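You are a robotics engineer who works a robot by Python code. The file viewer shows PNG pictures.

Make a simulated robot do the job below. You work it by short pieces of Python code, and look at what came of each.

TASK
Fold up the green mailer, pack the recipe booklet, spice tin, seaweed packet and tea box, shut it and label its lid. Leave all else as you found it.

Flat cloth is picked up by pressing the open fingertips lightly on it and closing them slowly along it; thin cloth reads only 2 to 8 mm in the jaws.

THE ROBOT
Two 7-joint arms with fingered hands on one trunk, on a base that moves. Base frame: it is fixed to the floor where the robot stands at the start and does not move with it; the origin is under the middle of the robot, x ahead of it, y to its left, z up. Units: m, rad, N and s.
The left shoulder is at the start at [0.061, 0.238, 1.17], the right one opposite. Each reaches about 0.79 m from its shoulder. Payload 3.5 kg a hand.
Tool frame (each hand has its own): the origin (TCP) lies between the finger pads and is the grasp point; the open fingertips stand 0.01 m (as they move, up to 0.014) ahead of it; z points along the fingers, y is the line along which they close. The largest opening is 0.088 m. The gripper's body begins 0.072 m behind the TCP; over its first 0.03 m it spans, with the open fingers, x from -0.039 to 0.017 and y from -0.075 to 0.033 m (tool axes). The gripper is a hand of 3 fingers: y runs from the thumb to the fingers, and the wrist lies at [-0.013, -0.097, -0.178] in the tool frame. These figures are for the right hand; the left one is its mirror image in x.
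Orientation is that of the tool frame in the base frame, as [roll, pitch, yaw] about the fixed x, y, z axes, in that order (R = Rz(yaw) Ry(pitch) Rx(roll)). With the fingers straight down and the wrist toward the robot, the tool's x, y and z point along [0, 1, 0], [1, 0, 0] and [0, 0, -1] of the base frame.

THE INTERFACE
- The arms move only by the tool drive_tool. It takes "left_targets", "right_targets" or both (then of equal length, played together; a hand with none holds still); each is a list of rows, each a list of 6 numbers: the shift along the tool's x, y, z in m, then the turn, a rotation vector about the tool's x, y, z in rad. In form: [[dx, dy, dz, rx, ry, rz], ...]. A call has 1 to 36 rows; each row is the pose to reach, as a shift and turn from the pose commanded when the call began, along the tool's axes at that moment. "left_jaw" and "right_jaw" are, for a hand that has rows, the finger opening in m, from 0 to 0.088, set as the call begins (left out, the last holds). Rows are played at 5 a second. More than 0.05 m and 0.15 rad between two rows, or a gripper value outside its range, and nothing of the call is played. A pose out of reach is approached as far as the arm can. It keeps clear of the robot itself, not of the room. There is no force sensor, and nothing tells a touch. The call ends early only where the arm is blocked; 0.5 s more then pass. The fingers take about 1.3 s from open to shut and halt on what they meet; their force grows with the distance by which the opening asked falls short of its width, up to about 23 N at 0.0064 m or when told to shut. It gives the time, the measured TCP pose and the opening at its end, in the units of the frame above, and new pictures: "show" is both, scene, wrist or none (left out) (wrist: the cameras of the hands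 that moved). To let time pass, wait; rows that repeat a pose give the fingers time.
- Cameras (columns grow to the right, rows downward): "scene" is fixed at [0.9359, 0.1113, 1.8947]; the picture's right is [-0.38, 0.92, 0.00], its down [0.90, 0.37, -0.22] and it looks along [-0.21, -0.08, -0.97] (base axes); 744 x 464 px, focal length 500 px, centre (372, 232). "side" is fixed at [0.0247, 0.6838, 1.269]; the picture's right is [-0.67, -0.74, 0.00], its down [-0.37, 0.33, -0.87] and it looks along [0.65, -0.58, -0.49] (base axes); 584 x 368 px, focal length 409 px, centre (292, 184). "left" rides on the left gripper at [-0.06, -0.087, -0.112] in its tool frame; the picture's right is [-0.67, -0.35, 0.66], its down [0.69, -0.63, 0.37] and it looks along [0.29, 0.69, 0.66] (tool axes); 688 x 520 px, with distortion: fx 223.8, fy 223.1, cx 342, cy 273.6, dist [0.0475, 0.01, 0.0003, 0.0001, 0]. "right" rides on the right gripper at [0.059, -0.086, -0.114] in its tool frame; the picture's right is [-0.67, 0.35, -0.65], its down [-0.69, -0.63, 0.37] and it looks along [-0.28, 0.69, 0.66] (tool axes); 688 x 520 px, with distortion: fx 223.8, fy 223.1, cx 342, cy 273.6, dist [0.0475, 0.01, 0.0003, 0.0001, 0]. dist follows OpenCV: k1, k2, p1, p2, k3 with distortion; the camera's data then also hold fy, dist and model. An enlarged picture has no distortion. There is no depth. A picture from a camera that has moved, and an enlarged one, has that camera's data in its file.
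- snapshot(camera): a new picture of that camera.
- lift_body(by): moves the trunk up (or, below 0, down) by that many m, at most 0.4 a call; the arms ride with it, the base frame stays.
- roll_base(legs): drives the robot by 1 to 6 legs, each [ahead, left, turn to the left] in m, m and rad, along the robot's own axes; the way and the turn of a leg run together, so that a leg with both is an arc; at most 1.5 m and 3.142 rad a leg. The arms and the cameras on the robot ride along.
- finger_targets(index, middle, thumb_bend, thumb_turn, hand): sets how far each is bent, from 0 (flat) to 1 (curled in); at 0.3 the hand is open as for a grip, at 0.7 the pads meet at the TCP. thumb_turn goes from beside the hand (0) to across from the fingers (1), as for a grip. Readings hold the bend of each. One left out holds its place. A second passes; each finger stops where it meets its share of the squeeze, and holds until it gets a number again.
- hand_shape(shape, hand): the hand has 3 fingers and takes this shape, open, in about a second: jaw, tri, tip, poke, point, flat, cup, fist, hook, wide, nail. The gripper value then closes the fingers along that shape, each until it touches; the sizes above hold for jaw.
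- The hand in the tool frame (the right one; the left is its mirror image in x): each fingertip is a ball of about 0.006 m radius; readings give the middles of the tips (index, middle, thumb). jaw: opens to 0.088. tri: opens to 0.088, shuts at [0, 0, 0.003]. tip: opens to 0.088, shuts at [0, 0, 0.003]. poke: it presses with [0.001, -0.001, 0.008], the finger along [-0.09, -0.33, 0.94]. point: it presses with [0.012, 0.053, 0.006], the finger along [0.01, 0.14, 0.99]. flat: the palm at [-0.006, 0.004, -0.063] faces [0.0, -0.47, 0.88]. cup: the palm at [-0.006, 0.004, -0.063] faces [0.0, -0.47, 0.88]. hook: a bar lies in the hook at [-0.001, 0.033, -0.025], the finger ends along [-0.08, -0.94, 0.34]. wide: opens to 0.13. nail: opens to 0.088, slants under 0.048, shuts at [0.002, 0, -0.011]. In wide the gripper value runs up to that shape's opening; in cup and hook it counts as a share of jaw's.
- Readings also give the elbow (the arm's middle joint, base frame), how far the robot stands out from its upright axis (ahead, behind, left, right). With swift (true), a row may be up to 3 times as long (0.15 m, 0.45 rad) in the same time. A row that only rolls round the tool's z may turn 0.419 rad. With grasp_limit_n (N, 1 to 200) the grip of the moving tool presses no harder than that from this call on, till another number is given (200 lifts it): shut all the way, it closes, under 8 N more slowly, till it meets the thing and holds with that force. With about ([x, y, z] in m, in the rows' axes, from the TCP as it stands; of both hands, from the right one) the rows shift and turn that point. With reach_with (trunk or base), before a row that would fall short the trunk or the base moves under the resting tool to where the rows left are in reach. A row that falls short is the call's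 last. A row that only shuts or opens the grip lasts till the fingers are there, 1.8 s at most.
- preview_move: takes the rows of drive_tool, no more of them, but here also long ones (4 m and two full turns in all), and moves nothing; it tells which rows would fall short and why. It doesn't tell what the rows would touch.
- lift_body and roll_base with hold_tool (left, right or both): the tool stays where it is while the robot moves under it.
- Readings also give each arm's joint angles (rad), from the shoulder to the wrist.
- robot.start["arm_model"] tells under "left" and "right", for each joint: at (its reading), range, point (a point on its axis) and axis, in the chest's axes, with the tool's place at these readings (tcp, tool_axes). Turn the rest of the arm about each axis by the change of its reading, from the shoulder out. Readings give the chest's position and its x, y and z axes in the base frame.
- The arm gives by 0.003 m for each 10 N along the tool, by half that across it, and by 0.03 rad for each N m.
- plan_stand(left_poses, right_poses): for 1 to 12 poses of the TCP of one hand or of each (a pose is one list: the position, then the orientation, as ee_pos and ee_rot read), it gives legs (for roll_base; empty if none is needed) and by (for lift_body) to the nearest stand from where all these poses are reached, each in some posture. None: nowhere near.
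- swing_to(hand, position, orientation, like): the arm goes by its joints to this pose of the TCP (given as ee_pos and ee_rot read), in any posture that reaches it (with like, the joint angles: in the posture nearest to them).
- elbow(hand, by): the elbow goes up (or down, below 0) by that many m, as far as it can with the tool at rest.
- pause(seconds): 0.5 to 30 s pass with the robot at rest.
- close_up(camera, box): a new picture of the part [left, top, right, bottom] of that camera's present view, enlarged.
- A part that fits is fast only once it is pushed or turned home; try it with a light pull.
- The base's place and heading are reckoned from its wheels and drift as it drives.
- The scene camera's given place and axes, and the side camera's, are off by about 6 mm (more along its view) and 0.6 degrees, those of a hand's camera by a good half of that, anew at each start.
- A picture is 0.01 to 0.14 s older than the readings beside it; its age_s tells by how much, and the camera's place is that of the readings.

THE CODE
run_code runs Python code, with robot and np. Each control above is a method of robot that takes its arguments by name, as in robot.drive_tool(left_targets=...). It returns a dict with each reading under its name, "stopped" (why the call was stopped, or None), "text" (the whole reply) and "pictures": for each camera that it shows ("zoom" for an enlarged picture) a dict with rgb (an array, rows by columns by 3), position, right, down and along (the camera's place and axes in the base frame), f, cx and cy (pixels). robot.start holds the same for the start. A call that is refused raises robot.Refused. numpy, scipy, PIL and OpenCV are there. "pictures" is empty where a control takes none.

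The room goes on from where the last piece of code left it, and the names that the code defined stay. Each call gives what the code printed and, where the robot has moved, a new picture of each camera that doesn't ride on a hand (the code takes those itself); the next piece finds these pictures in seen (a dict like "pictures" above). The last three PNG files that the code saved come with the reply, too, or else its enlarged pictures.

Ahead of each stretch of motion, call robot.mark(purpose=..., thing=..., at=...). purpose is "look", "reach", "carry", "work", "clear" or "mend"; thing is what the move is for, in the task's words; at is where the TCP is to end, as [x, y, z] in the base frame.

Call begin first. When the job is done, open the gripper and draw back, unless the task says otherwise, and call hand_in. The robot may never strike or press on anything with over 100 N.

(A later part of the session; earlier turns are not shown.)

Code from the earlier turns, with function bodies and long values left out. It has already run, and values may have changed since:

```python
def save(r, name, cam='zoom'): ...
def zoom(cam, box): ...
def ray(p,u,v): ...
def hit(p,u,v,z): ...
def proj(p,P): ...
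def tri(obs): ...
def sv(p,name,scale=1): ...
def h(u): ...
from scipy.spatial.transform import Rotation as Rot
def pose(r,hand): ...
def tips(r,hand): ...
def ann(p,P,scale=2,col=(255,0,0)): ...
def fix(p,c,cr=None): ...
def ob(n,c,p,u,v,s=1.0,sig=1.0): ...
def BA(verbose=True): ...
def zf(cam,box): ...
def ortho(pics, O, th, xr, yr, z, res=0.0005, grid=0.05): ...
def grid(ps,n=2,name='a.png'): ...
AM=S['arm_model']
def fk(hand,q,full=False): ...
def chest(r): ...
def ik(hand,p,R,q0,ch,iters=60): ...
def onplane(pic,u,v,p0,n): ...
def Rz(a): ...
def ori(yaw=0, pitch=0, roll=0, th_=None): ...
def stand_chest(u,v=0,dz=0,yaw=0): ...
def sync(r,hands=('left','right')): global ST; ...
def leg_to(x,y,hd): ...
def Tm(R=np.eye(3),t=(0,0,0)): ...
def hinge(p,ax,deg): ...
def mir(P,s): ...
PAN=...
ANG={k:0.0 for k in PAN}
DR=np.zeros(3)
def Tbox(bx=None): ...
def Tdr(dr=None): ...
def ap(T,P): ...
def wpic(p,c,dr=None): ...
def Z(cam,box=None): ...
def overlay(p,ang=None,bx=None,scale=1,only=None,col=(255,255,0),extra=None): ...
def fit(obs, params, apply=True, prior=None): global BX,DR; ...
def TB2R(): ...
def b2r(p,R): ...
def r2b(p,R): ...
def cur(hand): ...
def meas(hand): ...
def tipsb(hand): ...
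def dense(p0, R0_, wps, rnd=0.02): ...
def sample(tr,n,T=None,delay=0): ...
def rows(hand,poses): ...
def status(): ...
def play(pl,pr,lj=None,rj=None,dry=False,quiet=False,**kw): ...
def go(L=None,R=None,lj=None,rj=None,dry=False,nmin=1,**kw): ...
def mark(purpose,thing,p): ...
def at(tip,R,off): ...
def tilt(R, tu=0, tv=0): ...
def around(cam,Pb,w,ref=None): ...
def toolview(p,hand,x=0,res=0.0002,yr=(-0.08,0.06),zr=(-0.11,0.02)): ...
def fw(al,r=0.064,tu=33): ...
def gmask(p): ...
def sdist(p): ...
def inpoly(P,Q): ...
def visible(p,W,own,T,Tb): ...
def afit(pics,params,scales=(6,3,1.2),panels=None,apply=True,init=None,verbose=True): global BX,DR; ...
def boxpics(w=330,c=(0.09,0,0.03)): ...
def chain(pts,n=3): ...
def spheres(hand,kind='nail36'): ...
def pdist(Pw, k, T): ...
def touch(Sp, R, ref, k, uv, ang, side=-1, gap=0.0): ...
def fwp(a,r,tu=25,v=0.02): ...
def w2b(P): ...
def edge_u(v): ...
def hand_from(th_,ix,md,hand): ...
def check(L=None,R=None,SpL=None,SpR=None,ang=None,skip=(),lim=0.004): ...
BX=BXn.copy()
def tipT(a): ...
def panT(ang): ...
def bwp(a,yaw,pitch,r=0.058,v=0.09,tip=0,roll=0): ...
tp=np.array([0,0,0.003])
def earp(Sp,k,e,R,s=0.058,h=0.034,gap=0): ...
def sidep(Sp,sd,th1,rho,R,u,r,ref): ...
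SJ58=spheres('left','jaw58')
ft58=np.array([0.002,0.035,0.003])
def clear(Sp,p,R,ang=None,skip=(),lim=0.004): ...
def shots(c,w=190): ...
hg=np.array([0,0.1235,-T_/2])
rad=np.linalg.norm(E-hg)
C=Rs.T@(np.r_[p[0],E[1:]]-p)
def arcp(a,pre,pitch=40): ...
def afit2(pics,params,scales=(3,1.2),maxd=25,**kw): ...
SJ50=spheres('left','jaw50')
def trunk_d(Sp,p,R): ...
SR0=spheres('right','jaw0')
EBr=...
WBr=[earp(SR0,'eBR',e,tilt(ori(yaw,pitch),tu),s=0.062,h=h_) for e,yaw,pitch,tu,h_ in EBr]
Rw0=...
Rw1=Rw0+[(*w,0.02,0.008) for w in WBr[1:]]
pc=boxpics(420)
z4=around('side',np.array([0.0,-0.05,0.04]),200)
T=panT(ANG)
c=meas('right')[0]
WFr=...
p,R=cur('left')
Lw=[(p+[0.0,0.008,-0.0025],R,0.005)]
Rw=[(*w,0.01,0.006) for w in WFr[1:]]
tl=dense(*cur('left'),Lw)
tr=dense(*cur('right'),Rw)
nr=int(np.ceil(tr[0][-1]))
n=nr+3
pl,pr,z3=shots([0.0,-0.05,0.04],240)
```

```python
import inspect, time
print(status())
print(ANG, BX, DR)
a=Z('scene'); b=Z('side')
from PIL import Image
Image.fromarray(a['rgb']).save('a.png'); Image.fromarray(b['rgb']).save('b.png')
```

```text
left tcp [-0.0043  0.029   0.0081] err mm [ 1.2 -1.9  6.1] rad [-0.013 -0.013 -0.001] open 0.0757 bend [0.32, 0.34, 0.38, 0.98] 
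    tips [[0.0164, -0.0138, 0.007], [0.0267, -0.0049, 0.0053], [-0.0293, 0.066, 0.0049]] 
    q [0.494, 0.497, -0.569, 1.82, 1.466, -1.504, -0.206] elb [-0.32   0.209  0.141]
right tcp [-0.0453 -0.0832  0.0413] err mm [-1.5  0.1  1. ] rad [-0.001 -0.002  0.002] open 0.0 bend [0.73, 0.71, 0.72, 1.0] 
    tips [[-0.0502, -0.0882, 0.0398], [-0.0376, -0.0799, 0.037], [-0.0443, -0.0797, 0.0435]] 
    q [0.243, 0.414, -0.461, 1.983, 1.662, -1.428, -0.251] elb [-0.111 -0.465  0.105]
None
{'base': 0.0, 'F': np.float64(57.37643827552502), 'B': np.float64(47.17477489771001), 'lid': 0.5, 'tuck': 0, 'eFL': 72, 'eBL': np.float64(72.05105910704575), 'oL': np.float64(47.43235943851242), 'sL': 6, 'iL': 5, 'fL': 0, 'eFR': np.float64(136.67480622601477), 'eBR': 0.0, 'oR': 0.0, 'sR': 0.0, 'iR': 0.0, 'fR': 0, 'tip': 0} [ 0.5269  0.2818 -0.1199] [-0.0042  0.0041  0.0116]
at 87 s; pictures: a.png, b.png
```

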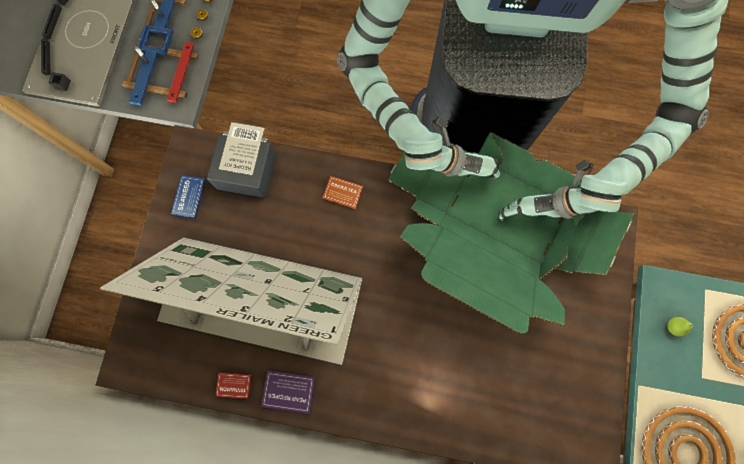

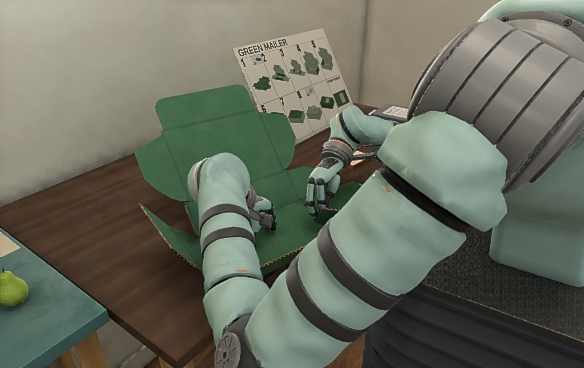

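```python
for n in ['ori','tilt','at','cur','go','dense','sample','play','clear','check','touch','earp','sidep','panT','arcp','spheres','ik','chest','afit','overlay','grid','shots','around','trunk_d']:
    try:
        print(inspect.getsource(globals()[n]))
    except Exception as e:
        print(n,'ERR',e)
print({k:(v if not isinstance(v,np.ndarray) else v.round(4).tolist()) for k,v in PAN.items()})
ps=boxpics(330)
grid([overlay(p) for p in ps],2,'a.png')
```

```text
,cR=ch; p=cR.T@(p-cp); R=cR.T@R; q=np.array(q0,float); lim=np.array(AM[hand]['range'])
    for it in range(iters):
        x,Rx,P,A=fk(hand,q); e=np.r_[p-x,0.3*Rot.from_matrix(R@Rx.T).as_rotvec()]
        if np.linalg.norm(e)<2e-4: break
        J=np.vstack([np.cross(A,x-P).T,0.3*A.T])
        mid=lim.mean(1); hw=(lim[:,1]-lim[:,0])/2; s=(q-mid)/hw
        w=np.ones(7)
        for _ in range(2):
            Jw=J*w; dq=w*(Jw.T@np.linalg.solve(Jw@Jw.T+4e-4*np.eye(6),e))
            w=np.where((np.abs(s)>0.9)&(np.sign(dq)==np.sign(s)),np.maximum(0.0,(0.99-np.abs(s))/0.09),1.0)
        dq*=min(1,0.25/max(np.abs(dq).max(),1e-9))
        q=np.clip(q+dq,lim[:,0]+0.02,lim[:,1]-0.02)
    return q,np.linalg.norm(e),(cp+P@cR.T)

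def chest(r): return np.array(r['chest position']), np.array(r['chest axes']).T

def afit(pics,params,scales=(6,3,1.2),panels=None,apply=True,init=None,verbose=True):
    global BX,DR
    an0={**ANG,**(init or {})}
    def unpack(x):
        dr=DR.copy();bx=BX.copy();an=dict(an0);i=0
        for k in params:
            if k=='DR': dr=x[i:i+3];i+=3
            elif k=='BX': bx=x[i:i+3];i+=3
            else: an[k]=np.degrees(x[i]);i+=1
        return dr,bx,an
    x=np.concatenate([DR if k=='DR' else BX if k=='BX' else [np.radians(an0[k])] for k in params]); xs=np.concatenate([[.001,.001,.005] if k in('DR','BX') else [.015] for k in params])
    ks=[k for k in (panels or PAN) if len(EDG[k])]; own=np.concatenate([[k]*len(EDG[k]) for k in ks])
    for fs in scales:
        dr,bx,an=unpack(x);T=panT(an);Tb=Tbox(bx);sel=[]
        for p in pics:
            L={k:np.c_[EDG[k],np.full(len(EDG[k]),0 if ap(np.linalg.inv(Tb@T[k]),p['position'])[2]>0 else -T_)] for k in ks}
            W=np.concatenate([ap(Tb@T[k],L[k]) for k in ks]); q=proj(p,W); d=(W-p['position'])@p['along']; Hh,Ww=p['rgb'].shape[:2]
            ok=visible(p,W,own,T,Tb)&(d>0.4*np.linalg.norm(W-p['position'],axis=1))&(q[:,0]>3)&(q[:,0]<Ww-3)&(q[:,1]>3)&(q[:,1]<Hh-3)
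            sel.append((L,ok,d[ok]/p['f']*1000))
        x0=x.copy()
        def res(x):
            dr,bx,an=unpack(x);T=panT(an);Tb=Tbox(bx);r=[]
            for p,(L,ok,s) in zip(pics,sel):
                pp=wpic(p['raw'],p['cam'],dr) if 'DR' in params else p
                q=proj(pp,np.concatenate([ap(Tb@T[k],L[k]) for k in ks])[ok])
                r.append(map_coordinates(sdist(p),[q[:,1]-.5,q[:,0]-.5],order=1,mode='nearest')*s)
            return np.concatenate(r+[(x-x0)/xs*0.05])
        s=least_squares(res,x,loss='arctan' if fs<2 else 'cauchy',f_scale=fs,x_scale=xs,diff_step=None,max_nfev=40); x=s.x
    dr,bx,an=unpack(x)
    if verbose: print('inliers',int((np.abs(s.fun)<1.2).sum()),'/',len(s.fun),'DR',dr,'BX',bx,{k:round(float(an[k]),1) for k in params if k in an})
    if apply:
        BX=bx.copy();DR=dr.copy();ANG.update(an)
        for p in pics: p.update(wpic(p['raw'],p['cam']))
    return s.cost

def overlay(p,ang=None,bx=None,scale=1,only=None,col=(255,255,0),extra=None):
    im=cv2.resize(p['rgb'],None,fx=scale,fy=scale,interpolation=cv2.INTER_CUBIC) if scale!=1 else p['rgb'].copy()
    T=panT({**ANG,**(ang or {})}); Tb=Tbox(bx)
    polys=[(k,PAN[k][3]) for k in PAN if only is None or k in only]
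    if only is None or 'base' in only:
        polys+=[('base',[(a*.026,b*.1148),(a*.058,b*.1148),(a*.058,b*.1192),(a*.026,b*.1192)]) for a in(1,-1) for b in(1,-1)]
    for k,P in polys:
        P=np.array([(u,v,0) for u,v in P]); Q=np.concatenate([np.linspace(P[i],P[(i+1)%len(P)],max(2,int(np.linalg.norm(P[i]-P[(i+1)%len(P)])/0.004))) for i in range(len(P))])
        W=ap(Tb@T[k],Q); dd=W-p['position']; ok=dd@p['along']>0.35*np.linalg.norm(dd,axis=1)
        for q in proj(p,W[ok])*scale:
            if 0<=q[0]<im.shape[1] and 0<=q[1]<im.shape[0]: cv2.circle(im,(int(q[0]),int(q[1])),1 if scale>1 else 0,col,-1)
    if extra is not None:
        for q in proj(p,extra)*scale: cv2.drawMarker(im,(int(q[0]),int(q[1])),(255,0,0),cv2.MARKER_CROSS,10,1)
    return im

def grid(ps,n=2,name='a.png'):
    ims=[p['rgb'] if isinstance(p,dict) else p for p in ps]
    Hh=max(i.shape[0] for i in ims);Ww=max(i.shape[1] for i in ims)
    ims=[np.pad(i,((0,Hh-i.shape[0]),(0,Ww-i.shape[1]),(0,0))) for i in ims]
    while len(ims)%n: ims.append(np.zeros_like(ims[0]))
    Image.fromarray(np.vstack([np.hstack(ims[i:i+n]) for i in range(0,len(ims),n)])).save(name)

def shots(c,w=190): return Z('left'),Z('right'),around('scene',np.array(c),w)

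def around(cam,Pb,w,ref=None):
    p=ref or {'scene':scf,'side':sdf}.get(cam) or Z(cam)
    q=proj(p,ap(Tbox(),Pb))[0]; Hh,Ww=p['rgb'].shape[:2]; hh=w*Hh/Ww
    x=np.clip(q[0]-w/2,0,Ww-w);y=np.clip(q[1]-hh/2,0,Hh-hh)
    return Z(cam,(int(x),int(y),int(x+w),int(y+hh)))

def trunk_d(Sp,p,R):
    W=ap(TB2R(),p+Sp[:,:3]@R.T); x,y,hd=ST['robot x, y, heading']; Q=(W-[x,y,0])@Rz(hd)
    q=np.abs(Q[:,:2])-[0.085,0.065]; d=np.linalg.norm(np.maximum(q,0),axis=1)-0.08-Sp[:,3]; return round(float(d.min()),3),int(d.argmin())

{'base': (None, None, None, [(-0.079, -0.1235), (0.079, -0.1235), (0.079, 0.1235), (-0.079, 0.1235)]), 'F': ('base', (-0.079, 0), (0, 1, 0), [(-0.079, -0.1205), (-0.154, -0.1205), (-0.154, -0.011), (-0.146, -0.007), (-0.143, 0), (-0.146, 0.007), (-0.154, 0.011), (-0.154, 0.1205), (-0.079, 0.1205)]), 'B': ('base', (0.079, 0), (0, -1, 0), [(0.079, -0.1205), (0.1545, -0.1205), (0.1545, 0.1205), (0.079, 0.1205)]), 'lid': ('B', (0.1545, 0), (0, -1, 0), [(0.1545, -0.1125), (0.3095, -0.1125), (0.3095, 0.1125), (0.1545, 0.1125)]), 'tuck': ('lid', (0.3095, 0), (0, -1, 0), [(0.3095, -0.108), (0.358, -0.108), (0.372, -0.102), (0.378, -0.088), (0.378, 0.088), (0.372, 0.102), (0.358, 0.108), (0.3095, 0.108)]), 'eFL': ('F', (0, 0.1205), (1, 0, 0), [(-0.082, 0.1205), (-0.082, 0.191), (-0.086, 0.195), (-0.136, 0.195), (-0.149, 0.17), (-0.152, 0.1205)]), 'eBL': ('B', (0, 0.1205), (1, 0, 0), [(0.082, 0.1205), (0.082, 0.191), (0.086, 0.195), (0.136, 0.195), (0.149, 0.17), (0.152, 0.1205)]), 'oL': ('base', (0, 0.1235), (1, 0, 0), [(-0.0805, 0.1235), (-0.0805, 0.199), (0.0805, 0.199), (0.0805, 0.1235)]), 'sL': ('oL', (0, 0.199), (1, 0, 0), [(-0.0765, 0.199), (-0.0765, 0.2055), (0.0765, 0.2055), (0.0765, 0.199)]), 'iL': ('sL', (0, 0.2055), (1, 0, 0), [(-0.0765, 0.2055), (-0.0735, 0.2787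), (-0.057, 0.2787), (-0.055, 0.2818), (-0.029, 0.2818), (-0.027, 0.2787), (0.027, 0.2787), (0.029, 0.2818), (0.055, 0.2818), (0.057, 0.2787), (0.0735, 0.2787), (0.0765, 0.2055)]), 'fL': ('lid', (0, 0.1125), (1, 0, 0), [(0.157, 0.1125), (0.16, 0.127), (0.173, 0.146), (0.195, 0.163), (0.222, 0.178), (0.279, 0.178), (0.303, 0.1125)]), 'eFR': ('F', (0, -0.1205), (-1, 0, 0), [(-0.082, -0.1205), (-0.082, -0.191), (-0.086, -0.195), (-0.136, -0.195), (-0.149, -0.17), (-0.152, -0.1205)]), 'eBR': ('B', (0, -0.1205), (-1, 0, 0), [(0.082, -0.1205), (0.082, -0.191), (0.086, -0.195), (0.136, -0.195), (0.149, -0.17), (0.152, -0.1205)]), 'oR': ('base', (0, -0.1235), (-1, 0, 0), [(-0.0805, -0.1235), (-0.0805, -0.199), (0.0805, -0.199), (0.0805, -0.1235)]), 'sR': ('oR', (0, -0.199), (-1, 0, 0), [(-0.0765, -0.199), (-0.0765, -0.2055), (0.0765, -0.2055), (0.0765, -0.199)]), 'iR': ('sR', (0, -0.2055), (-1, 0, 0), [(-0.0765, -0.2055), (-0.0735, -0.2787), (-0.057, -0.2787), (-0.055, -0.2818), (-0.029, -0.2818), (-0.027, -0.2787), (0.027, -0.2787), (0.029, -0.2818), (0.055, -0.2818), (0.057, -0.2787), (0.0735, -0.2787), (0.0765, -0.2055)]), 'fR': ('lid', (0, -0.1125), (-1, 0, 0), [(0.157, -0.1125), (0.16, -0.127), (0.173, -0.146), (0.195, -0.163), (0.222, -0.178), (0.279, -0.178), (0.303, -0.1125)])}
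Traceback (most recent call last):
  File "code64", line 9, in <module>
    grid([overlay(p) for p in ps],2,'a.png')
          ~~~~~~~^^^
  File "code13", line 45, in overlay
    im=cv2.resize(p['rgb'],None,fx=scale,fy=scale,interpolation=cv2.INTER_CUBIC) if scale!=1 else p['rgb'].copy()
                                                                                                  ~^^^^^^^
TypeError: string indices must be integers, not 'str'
at 89 s; pictures: 246_zoom.png
```

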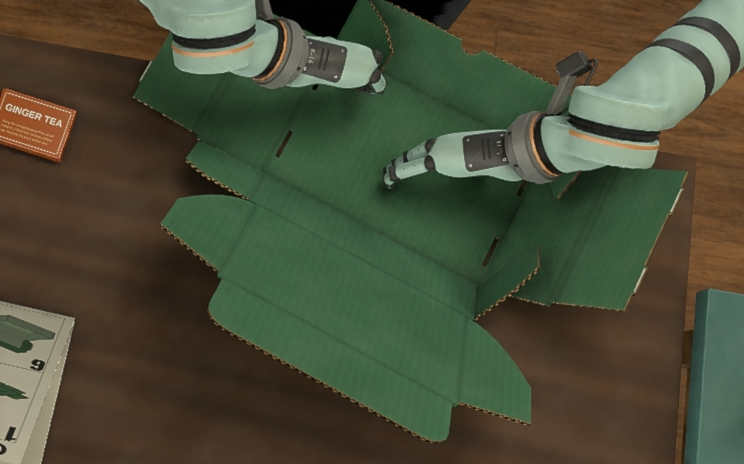

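```python
print('EBr',EBr if 'EBr' in globals() else None); print('tp',tp,'ft58',ft58,'C',C,'hg',hg,'rad',rad)
print(AM['left']['range'],AM['right']['range'])
ps=[Z('left'),Z('right'),around('scene',np.array([0.07,0,0.03]),330),around('side',np.array([0.05,0,0.05]),400)]
afit2(ps,['BX','F','B','lid','oL','eBL','eFR','eBR','oR'])
grid([overlay(p) for p in ps],2,'a.png')
print(cur('right'), Rot.from_matrix(cur('right')[1]@ori(0,0).T).as_euler('ZYX',degrees=True))
```

```text
EBr [(0, 80, 24, -12, 0.046), (25, 80, 22, -10, 0.04), (50, 78, 22, -5, 0.03), (75, 75, 22, 0, 0.026), (100, 72, 22, 0, 0.022), (122, 66, 20, 5, 0.02), (141, 60, 18, 10, 0.02)]
tp [0.    0.    0.003] ft58 [0.002 0.035 0.003] C [-0.0015  0.028  -0.0117] hg [ 0.      0.1235 -0.0013] rad 0.15511259080852838
[[-1.15192, 2.96706], [-0.40143, 2.56563], [-2.56563, 2.56563], [0.03491, 2.51327], [-2.86234, 2.86234], [-2.86234, 2.86234], [-3.00197, 3.00197]] [[-1.15192, 2.96706], [-0.40143, 2.56563], [-2.56563, 2.56563], [0.03491, 2.51327], [-2.86234, 2.86234], [-2.86234, 2.86234], [-3.00197, 3.00197]]
BX [ 0.5262  0.2816 -0.1164] {'F': 58.1, 'B': 48.5, 'lid': -0.4, 'oL': 47.7, 'eBL': 73.8, 'eFR': 135.2, 'eBR': -1.4, 'oR': -0.6} unfit []
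(array([-0.0435, -0.0829,  0.0404]), array([[-0.9397, -0.155 , -0.3047],
       [-0.2486,  0.9217,  0.2977],
       [ 0.2347,  0.3555, -0.9047]])) [ 99.5473 -20.8241  14.5451]
at 93 s; pictures: a.png
```

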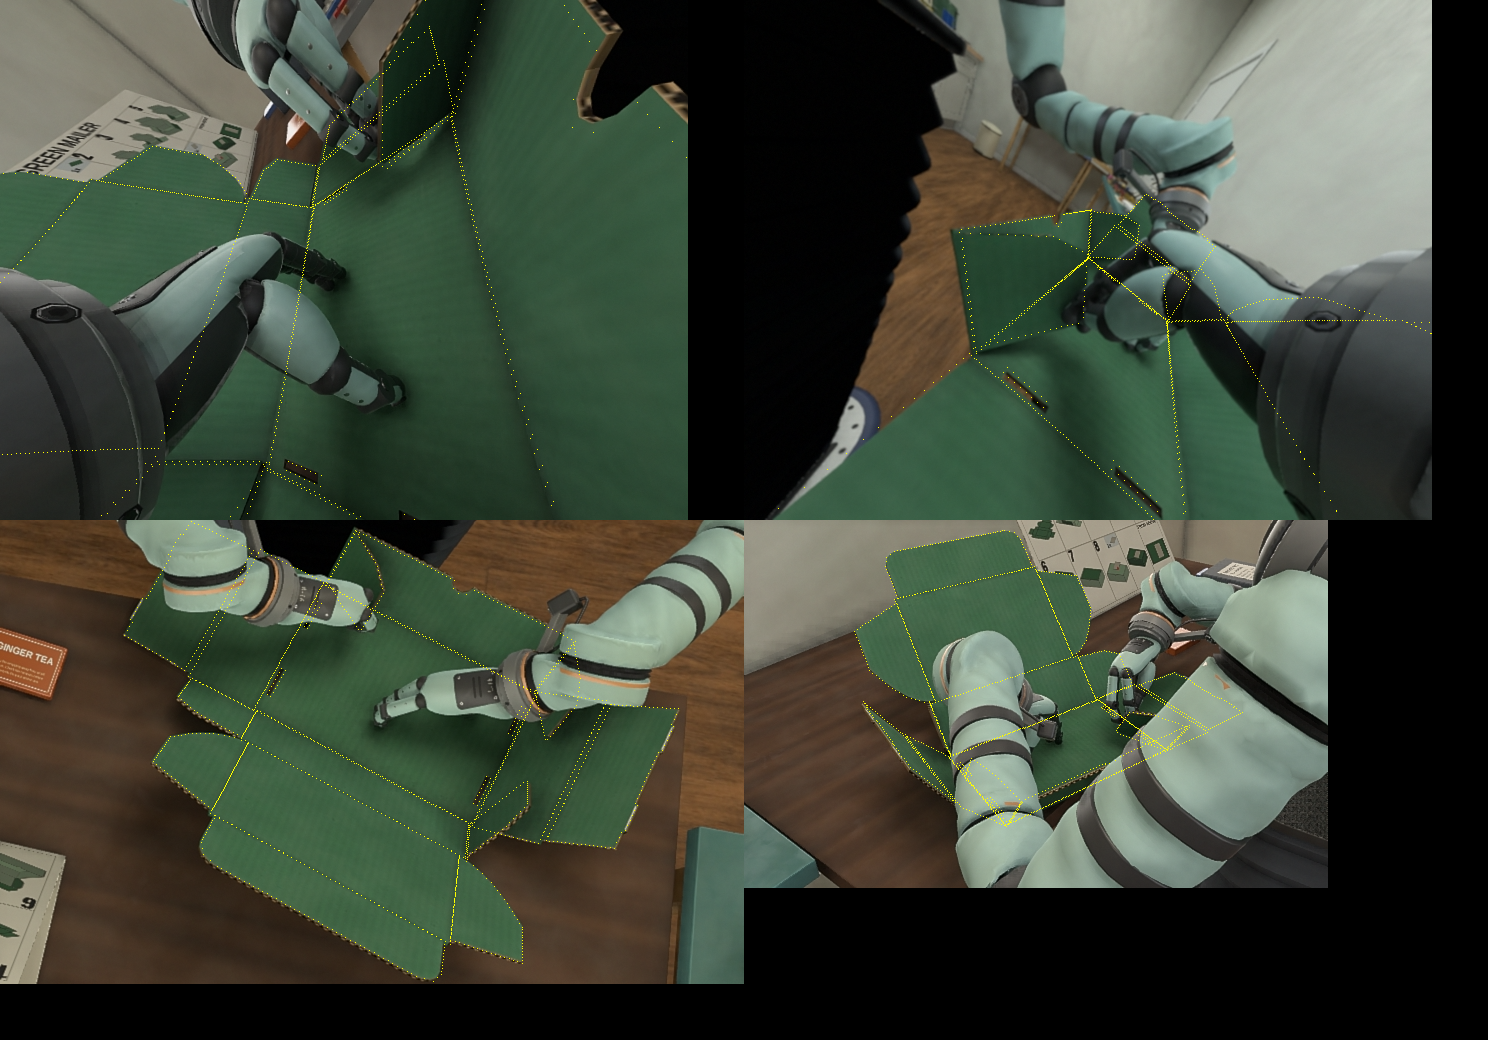

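```python
def ebr(i,gap=0):
    e,y,p,tu,h=EBr[i]; return earp(SR0,'eBR',e,tilt(ori(y,p),tu),s=0.062,h=h,gap=gap)
E=[ebr(i) for i in range(7)]
for i,(p,R) in enumerate(E): print(EBr[i],p.round(4),clear(SR0,p,R,{'eBR':EBr[i][0],'eFR':68}),trunk_d(SR0,p,R))
p0,R0e=ebr(0,0.004)
Rc=cur('right')[1]
wp=[(np.array([-0.015,-0.105,0.042]),Rc,0.025),(np.array([0.04,-0.205,0.04]),tilt(ori(88,22),0),0.04),(np.array([0.10,-0.228,0.028]),R0e,0.035),(p0+[0.004,-0.03,0],R0e,0.025,0.012),(p0,R0e,0.015)]
print(p0)
check(None,wp,SJ58 if 'SJ58' in globals() else SJ50,SR0,{'eFR':68},skip=('eFR',),lim=0.005)
go(None,wp+[(p,R,0.015) for p,R in E],dry=True)
```

```text
(0, 80, 24, -12, 0.046) [ 0.131  -0.1837  0.0172] {'eBR': (0.0, 13)} (0.227, 38)
(25, 80, 22, -10, 0.04) [ 0.1086 -0.1918  0.029 ] {'eBR': (0.0, 13)} (0.205, 38)
(50, 78, 22, -5, 0.03) [ 0.0793 -0.1869  0.0413] {'eBR': (0.0, 13)} (0.164, 38)
(75, 75, 22, 0, 0.026) [ 0.056  -0.1625  0.0563] {'eBR': (0.0, 23)} (0.121, 38)
(100, 72, 22, 0, 0.022) [ 0.0449 -0.1303  0.0607] {'eBR': (0.0, 23)} (0.098, 38)
(122, 66, 20, 5, 0.02) [ 0.047  -0.0997  0.0559] {'eBR': (0.0, 26)} (0.084, 38)
(141, 60, 18, 10, 0.02) [ 0.0553 -0.0804  0.0483] {'eBR': (0.0, 29)} (0.086, 38)
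[ 0.1348 -0.1837  0.0139]
18 L {} R {'table': (5.0, 9)}
19 L {} R {'table': (4.9, 9)}
20 L {} R {'table': (4.9, 9)}
21 L {} R {'eBR': (3.0, 13), 'table': (4.9, 9)}
rows 11 hand-hand min 0.061
26 rows every row is in reach
right fingertips at the last pose, as now bent (base frame): [[0.561, 0.199, 0.829], [0.575, 0.195, 0.831], [0.57, 0.202, 0.835]]
at 95 s; pictures: scene, side
```

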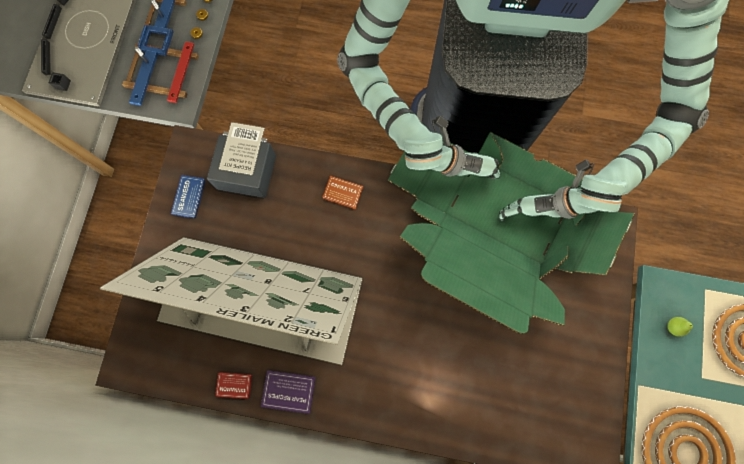

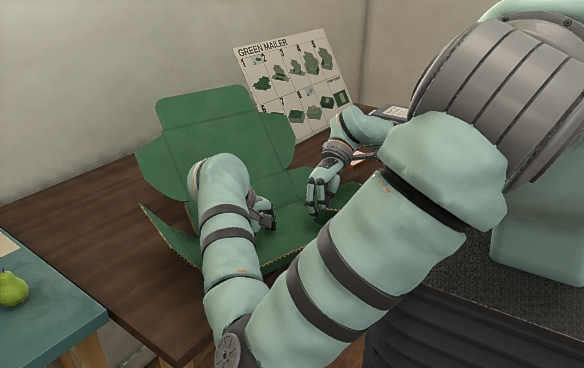

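```python
mark('work','mailer back-right ear',E[2][0])
go(None,wp[:-1]+[(p0,R0e,0.015,0.006)]+[(p,R,0.014) for p,R in E[1:3]])
ANG['eFR']=68; ANG['eBR']=50
ps=[Z('left'),Z('right'),around('scene',np.array([0.07,0,0.03]),330),around('side',np.array([0.05,0,0.05]),400)]
afit2(ps,['BX','F','B','lid','oL','eBL','eFR','eBR','oR'])
grid([overlay(p) for p in ps],2,'a.png')
```

```text
16 rows; clock 99.3
left tcp [-0.0051  0.0312  0.0091] err mm [-0.4  0.1  7.1] rad [-0.008 -0.009  0.001] open 0.0744 bend [0.32, 0.33, 0.38, 0.98] 
    tips [[0.0155, -0.0116, 0.0077], [0.0272, -0.0032, 0.0067], [-0.0295, 0.0676, 0.0074]] 
    q [0.496, 0.501, -0.569, 1.82, 1.468, -1.508, -0.204] elb [-0.316  0.213  0.137]
right tcp [ 0.0786 -0.1847  0.0424] err mm [-0.7  2.2  1.1] rad [-0.001 -0.001 -0.002] open 0.0 bend [0.74, 0.72, 0.74, 1.0] 
    tips [[0.0731, -0.1889, 0.0411], [0.0886, -0.1859, 0.0399], [0.0821, -0.179, 0.0468]] 
    q [0.052, 0.527, -0.119, 2.042, 1.515, -1.232, -0.3] elb [-0.147 -0.523  0.117]
BX [ 0.5274  0.281  -0.1218] {'F': 57.6, 'B': 72.6, 'lid': -0.6, 'oL': 47.5, 'eBL': 68.4, 'eFR': 81.5, 'eBR': 26.7, 'oR': -0.1} unfit []
at 102 s; pictures: scene, side, a.png
```

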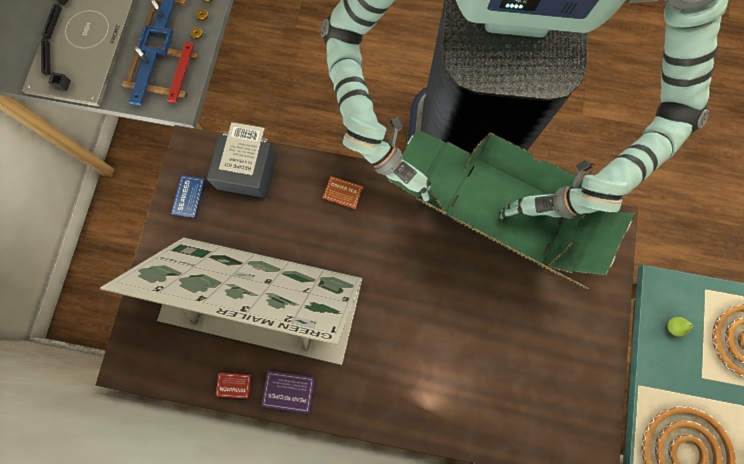

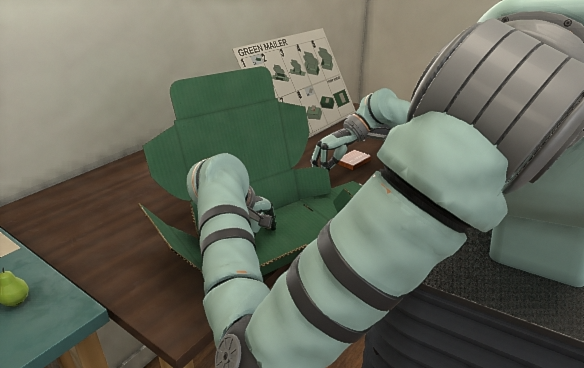

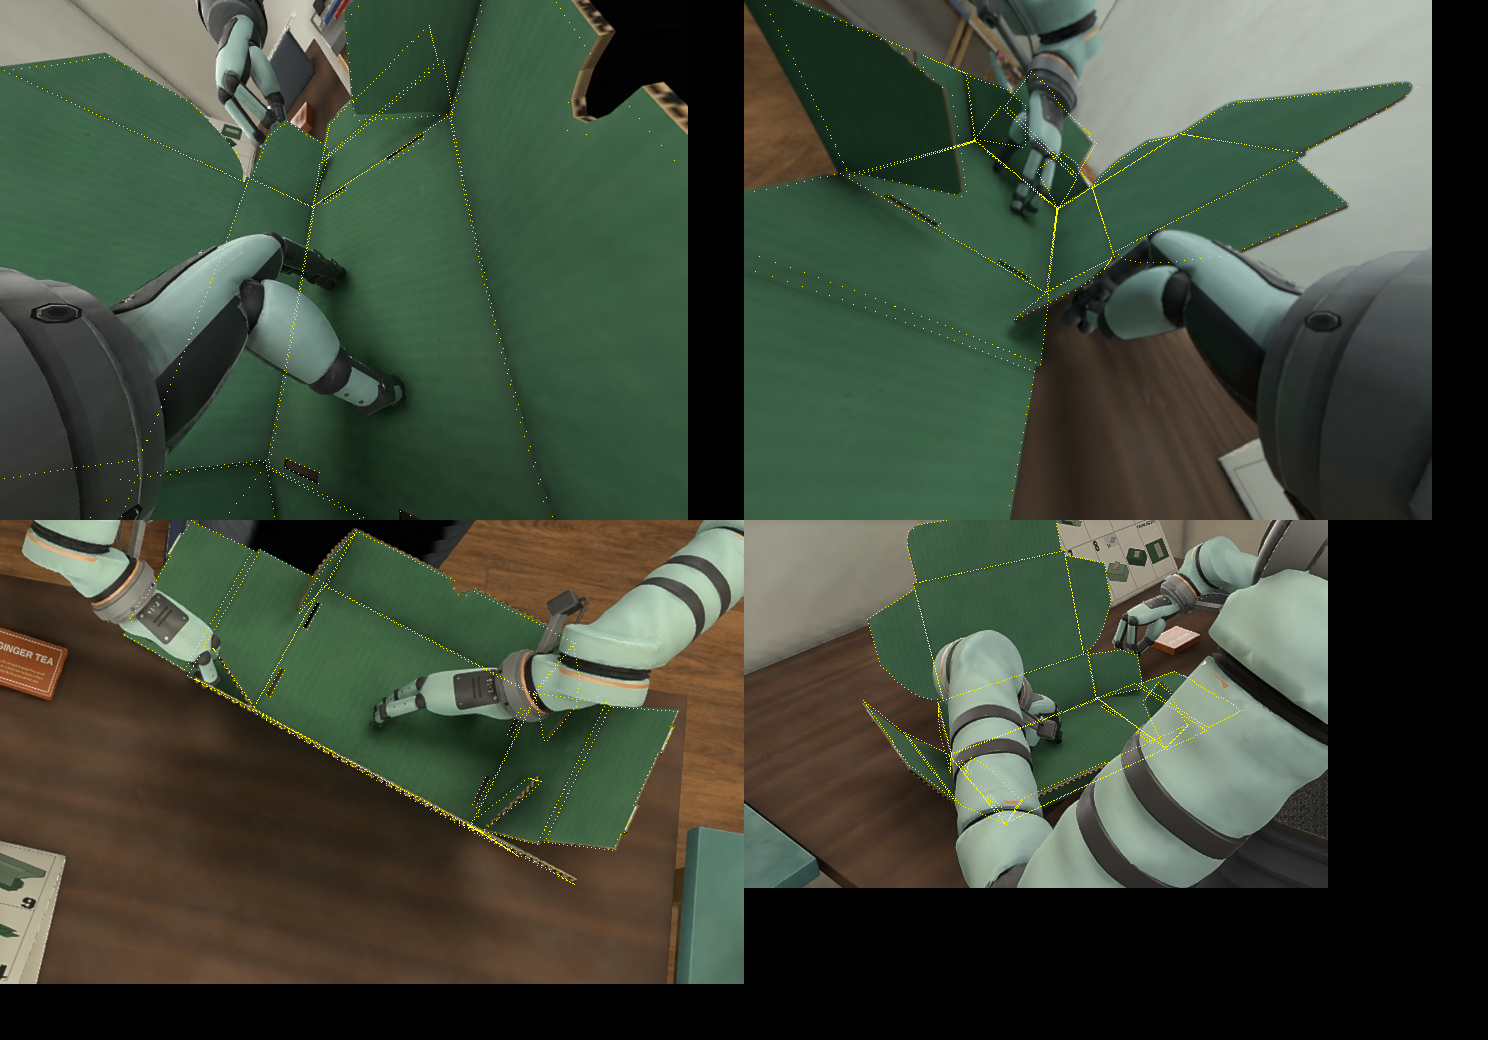

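```python
print(ANG)
EB2=[(45,78,22,-3,.038,72),(70,76,22,0,.036,70),(95,74,22,0,.034,67),(118,70,20,3,.032,64),(140,64,18,6,.030,62)]
def earq(Sp,k,e,R,s,h,extra,gap=0):
    su=1 if k[1]=='B' else -1; sv_=1 if k[2]=='L' else -1
    return touch(Sp,R,tp,k,(su*(0.079+h),sv_*(0.1205+s)),{k:e,**extra},gap=gap)
E=[]
for e,y,p_,tu,h,Bq in EB2:
    p,R=earq(SR0,'eBR',e,tilt(ori(y,p_),tu),0.056,h,{'B':Bq}); E.append((p,R))
    print(e,p.round(4),clear(SR0,p,R,{'eBR':e,'B':Bq},lim=0.012),clear(SR0,p,R,{'eBR':e,'B':Bq+8},skip=('eBR',),lim=0.008),trunk_d(SR0,p,R))
check(None,[(p,R,0.014) for p,R in E],SJ58,SR0,skip=('eBR',),lim=0.005)
```

```text
{'base': 0.0, 'F': np.float64(57.61527569498557), 'B': np.float64(72.63568148193296), 'lid': np.float64(-0.5701421095130191), 'tuck': 0, 'eFL': 72, 'eBL': np.float64(68.36058916863344), 'oL': np.float64(47.48605466904506), 'sL': 6, 'iL': 5, 'fL': 0, 'eFR': np.float64(81.48456235670236), 'eBR': np.float64(26.708001583456518), 'oR': np.float64(-0.1255844395653621), 'sR': 0.0, 'iR': 0.0, 'fR': 0, 'tip': 0}
45 [ 0.0695 -0.1785  0.0446] {'eBR': (0.0, 13)} {} (0.149, 38)
70 [ 0.049  -0.1623  0.0507] {'eBR': (0.0, 14)} {} (0.116, 38)
95 [ 0.0389 -0.1381  0.0554] {'eBR': (0.0, 23)} {} (0.097, 38)
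118 [ 0.0402 -0.1117  0.0558] {'eBR': (0.0, 24)} {} (0.085, 38)
140 [ 0.0504 -0.0881  0.0504] {'eBR': (0.0, 26)} {} (0.088, 38)
rows 10 hand-hand min 0.074
at 102 s; pictures: none, as the robot has not moved
```

```python
mark('work','mailer back-right ear',E[-1][0])
go(None,[(p,R,0.014) for p,R in E])
ANG['eBR']=132; ANG['B']=63
ps=[Z('left'),Z('right'),around('scene',np.array([0.07,0,0.03]),330),around('side',np.array([0.05,0,0.05]),400)]
afit2(ps,['BX','F','B','lid','oL','eBL','eFR','eBR','oR'])
grid([overlay(p) for p in ps],2,'a.png')
```

```text
10 rows; clock 105.3
left tcp [-0.0066  0.0314  0.0088] err mm [-0.4 -0.2  6.8] rad [-0.004 -0.008 -0.002] open 0.0729 bend [0.32, 0.33, 0.38, 0.97] 
    tips [[0.0141, -0.0113, 0.0072], [0.0258, -0.0029, 0.0063], [-0.0311, 0.0677, 0.0073]] 
    q [0.497, 0.499, -0.571, 1.817, 1.464, -1.51, -0.201] elb [-0.319  0.211  0.137]
right tcp [ 0.0476 -0.0879  0.0519] err mm [-2.8  0.2  1.6] rad [-0.005 -0.003 -0.002] open 0.0 bend [0.74, 0.72, 0.75, 1.0] 
    tips [[0.0415, -0.0908, 0.0499], [0.0573, -0.0917, 0.0513], [0.0513, -0.083, 0.0584]] 
    q [0.049, 0.175, -0.379, 2.173, 0.653, -1.227, 0.051] elb [-0.193 -0.429  0.083]
BX [ 0.5257  0.2815 -0.1157] {'F': 59.1, 'B': 51.9, 'lid': 0.3, 'oL': 47.4, 'eBL': 74.2, 'eFR': 81.6, 'eBR': 135.9, 'oR': -0.1} unfit []
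at 108 s; pictures: scene, side, a.png
```

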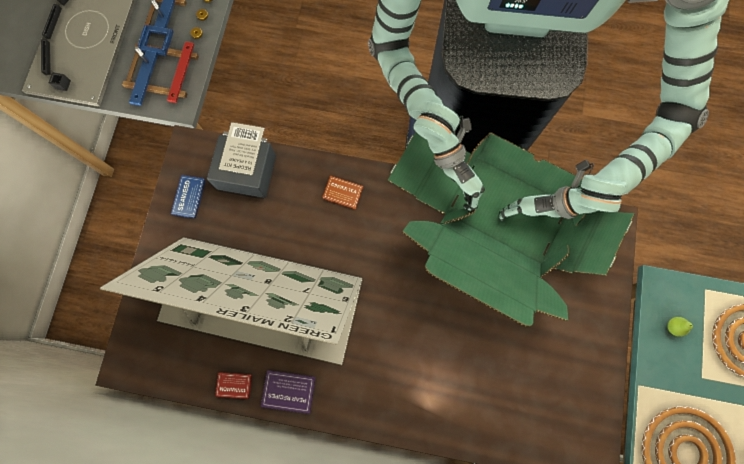

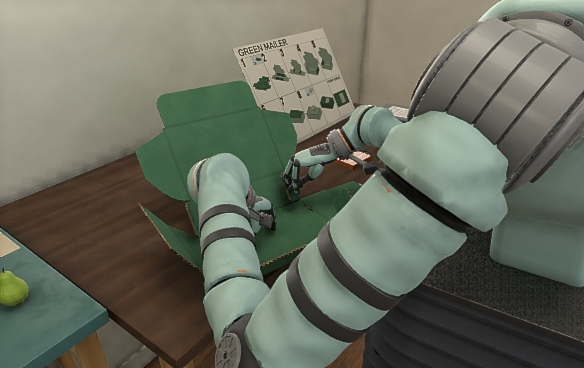

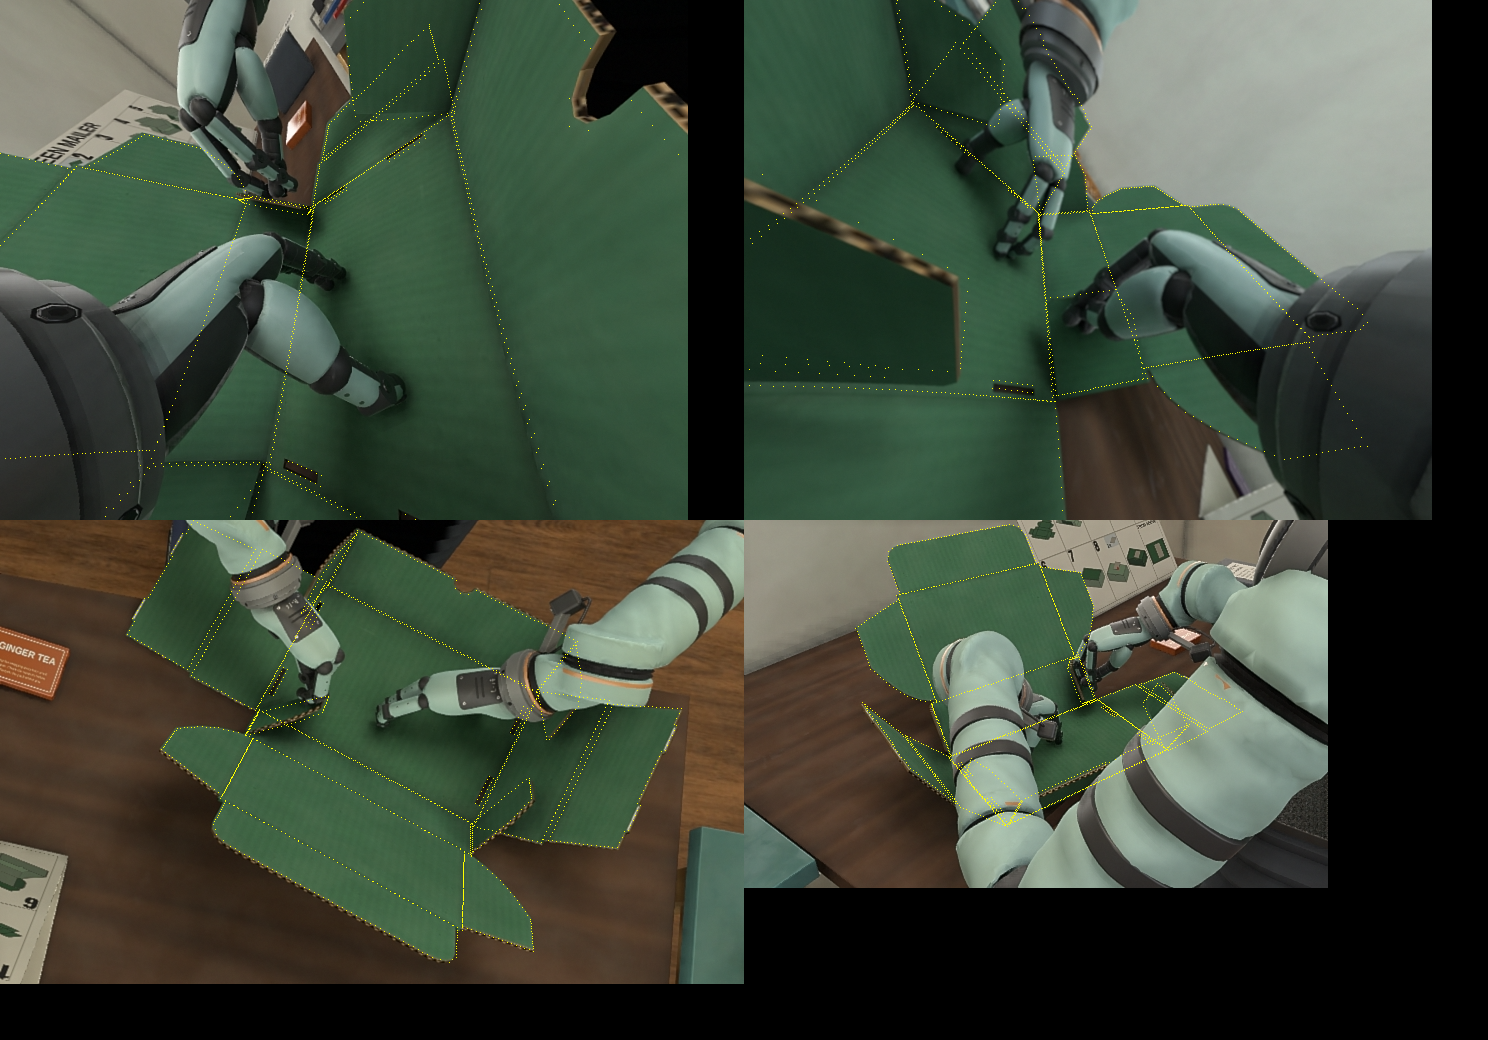

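```python
r=robot.pause(seconds=10); sync(r,())
SR45=spheres('right','jaw45'); ft45=np.array([-0.002,0.0285,0.003])
ANG0={'eBR':82,'B':49}
def sider(th,rho,yaw,pitch,u=-0.012,r=0.058,gap=0):
    an={'oR':th,'sR':rho/2,'iR':rho/2,**ANG0}; R=ori(yaw,pitch)
    p,R=touch(SR45,R,ft45,'iR',(u,-(0.2055+r)),an,gap=gap); return p,R,an
SRW=[(0,0,92,58),(12,4,92,56),(28,8,92,50),(45,10,92,43),(60,12,92,36),(78,16,92,28),(97,22,92,20)]
W=[]
for th,rho,y,pt in SRW:
    p,R,an=sider(th,rho,y,pt); W.append((p,R)); print(th,p.round(4),clear(SR45,p,R,an,lim=0.012),trunk_d(SR45,p,R),(p+R@ft45).round(4))
p0,Rw,_=sider(0,0,92,58,gap=0.006)
wp=[(np.array([0.015,-0.15,0.055]),tilt(ori(75,24),0),0.025),(np.array([-0.008,-0.29,0.035]),ori(90,42),0.045),(np.array([-0.012,-0.335,p0[2]+0.006]),Rw,0.035),(p0,Rw,0.02,0.008)]
check(None,wp,SJ58,SR45,ANG0,lim=0.006)
go(None,wp+[(p,R,0.02) for p,R in W[1:]],dry=True)
```

```text
0 [-0.0134 -0.2812 -0.0556] {'iR': (0.0, 23)} (0.149, 19) [-0.012  -0.2635 -0.033 ]
12 [-0.0134 -0.2843 -0.0122] {'iR': (0.0, 24)} (0.149, 19) [-0.012  -0.2658  0.0098]
28 [-0.0133 -0.2731  0.0383] {'iR': (0.0, 25)} (0.147, 19) [-0.012  -0.2524  0.0582]
45 [-0.0132 -0.2481  0.0798] {'iR': (0.0, 25)} (0.143, 13) [-0.012  -0.2251  0.0971]
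60 [-0.0131 -0.2168  0.1076] {'iR': (0.0, 26)} (0.133, 38) [-0.012  -0.1919  0.122 ]
78 [-0.0131 -0.17    0.1268] {'iR': (0.0, 26)} (0.103, 38) [-0.012  -0.1434  0.1375]
97 [-0.013  -0.1186  0.1273] {'iR': (0.0, 29)} (0.083, 38) [-0.012  -0.0907  0.1342]
0 L {} R {'eBR': (-0.0, 6)}
1 L {} R {'eBR': (-7.0, 7)}
2 L {} R {'eBR': (-0.2, 8)}
6 L {} R {'eBR': (-1.4, 29)}
7 L {} R {'eBR': (3.8, 29)}
25 L {} R {'iR': (5.7, 23)}
rows 13 hand-hand min 0.066
27 rows every row is in reach
right fingertips at the last pose, as now bent (base frame): [[0.49, 0.164, 0.91], [0.505, 0.168, 0.909], [0.497, 0.175, 0.917]]
at 121 s; pictures: scene, side
```

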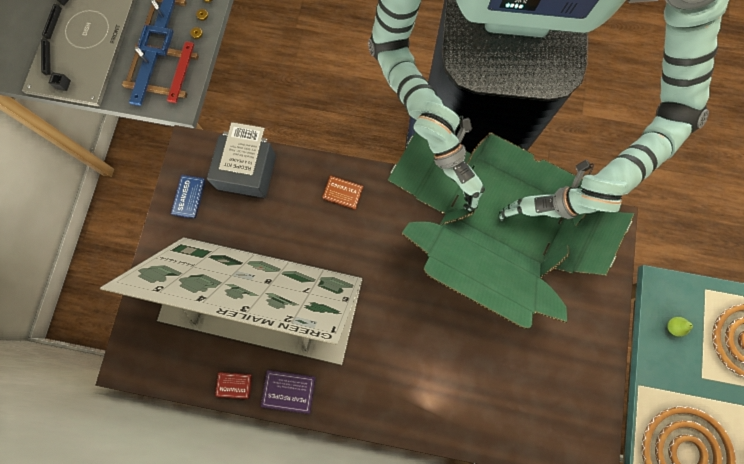

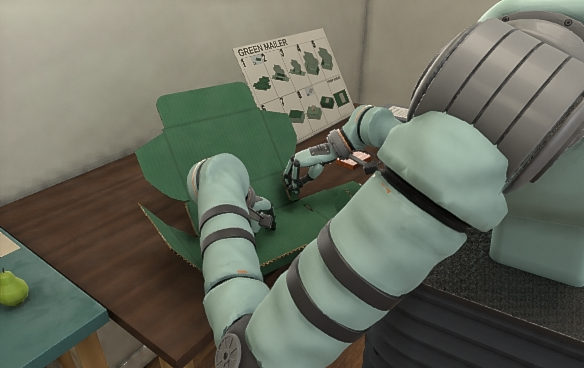

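```python
wp[0]=(np.array([0.012,-0.148,0.06]),tilt(ori(80,26),0),0.03)
check(None,wp,SJ58,SR45,ANG0,lim=0.004)
mark('work','mailer right side wall',W[4][0])
go(None,wp[:-1]+[(p0,Rw,0.02,0.008)]+[(p,R,0.02) for p,R in W[1:5]],rj=0.045)
ANG.update({'eBR':82,'B':49,'oR':60,'sR':5,'iR':5})
def look(par,c=(0.07,0,0.04),cams=('left','right','scene','side'),w=330,**kw):
    ps=[Z(c_) if c_ in('left','right') else around(c_,np.array(c),w if c_=='scene' else 400) for c_ in cams]
    if par: afit2(ps,par,**kw)
    grid([overlay(p) for p in ps],2,'a.png'); return ps
ps=look(['BX','F','B','lid','oL','eBL','eFR','eBR','oR','iR'])
```

```text
0 L {} R {'eBR': (0.9, 5)}
1 L {} R {'eBR': (-5.0, 6)}
2 L {} R {'eBR': (-5.1, 8)}
3 L {} R {'eBR': (3.5, 9)}
rows 13 hand-hand min 0.065
23 rows; clock 126.6
left tcp [-0.0036  0.0311  0.0083] err mm [ 0.7 -0.2  6.3] rad [-0.006 -0.005  0.001] open 0.0743 bend [0.32, 0.33, 0.38, 0.97] 
    tips [[0.017, -0.0118, 0.0067], [0.0287, -0.0034, 0.0057], [-0.0276, 0.0678, 0.0057]] 
    q [0.497, 0.497, -0.571, 1.817, 1.463, -1.51, -0.199] elb [-0.317  0.211  0.139]
right tcp [-0.0131 -0.2166  0.1086] err mm [0.  0.2 1. ] rad [-0.002 -0.001  0.002] open 0.0452 bend [0.49, 0.5, 0.5, 1.0] 
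    tips [[-0.0184, -0.1908, 0.1222], [-0.005, -0.1917, 0.1226], [-0.0124, -0.2394, 0.0904]] 
    q [-0.222, 0.637, -0.017, 2.3, 1.95, -1.161, -0.71] elb [-0.209 -0.585  0.144]
BX [ 0.523   0.2817 -0.115 ] {'F': 63.3, 'B': 48.3, 'lid': 2.4, 'oL': 47.3, 'eBL': 73.6, 'eFR': 77.7, 'eBR': 76.0, 'oR': 59.7, 'iR': 14.3} unfit []
at 129 s; pictures: scene, side, a.png
```

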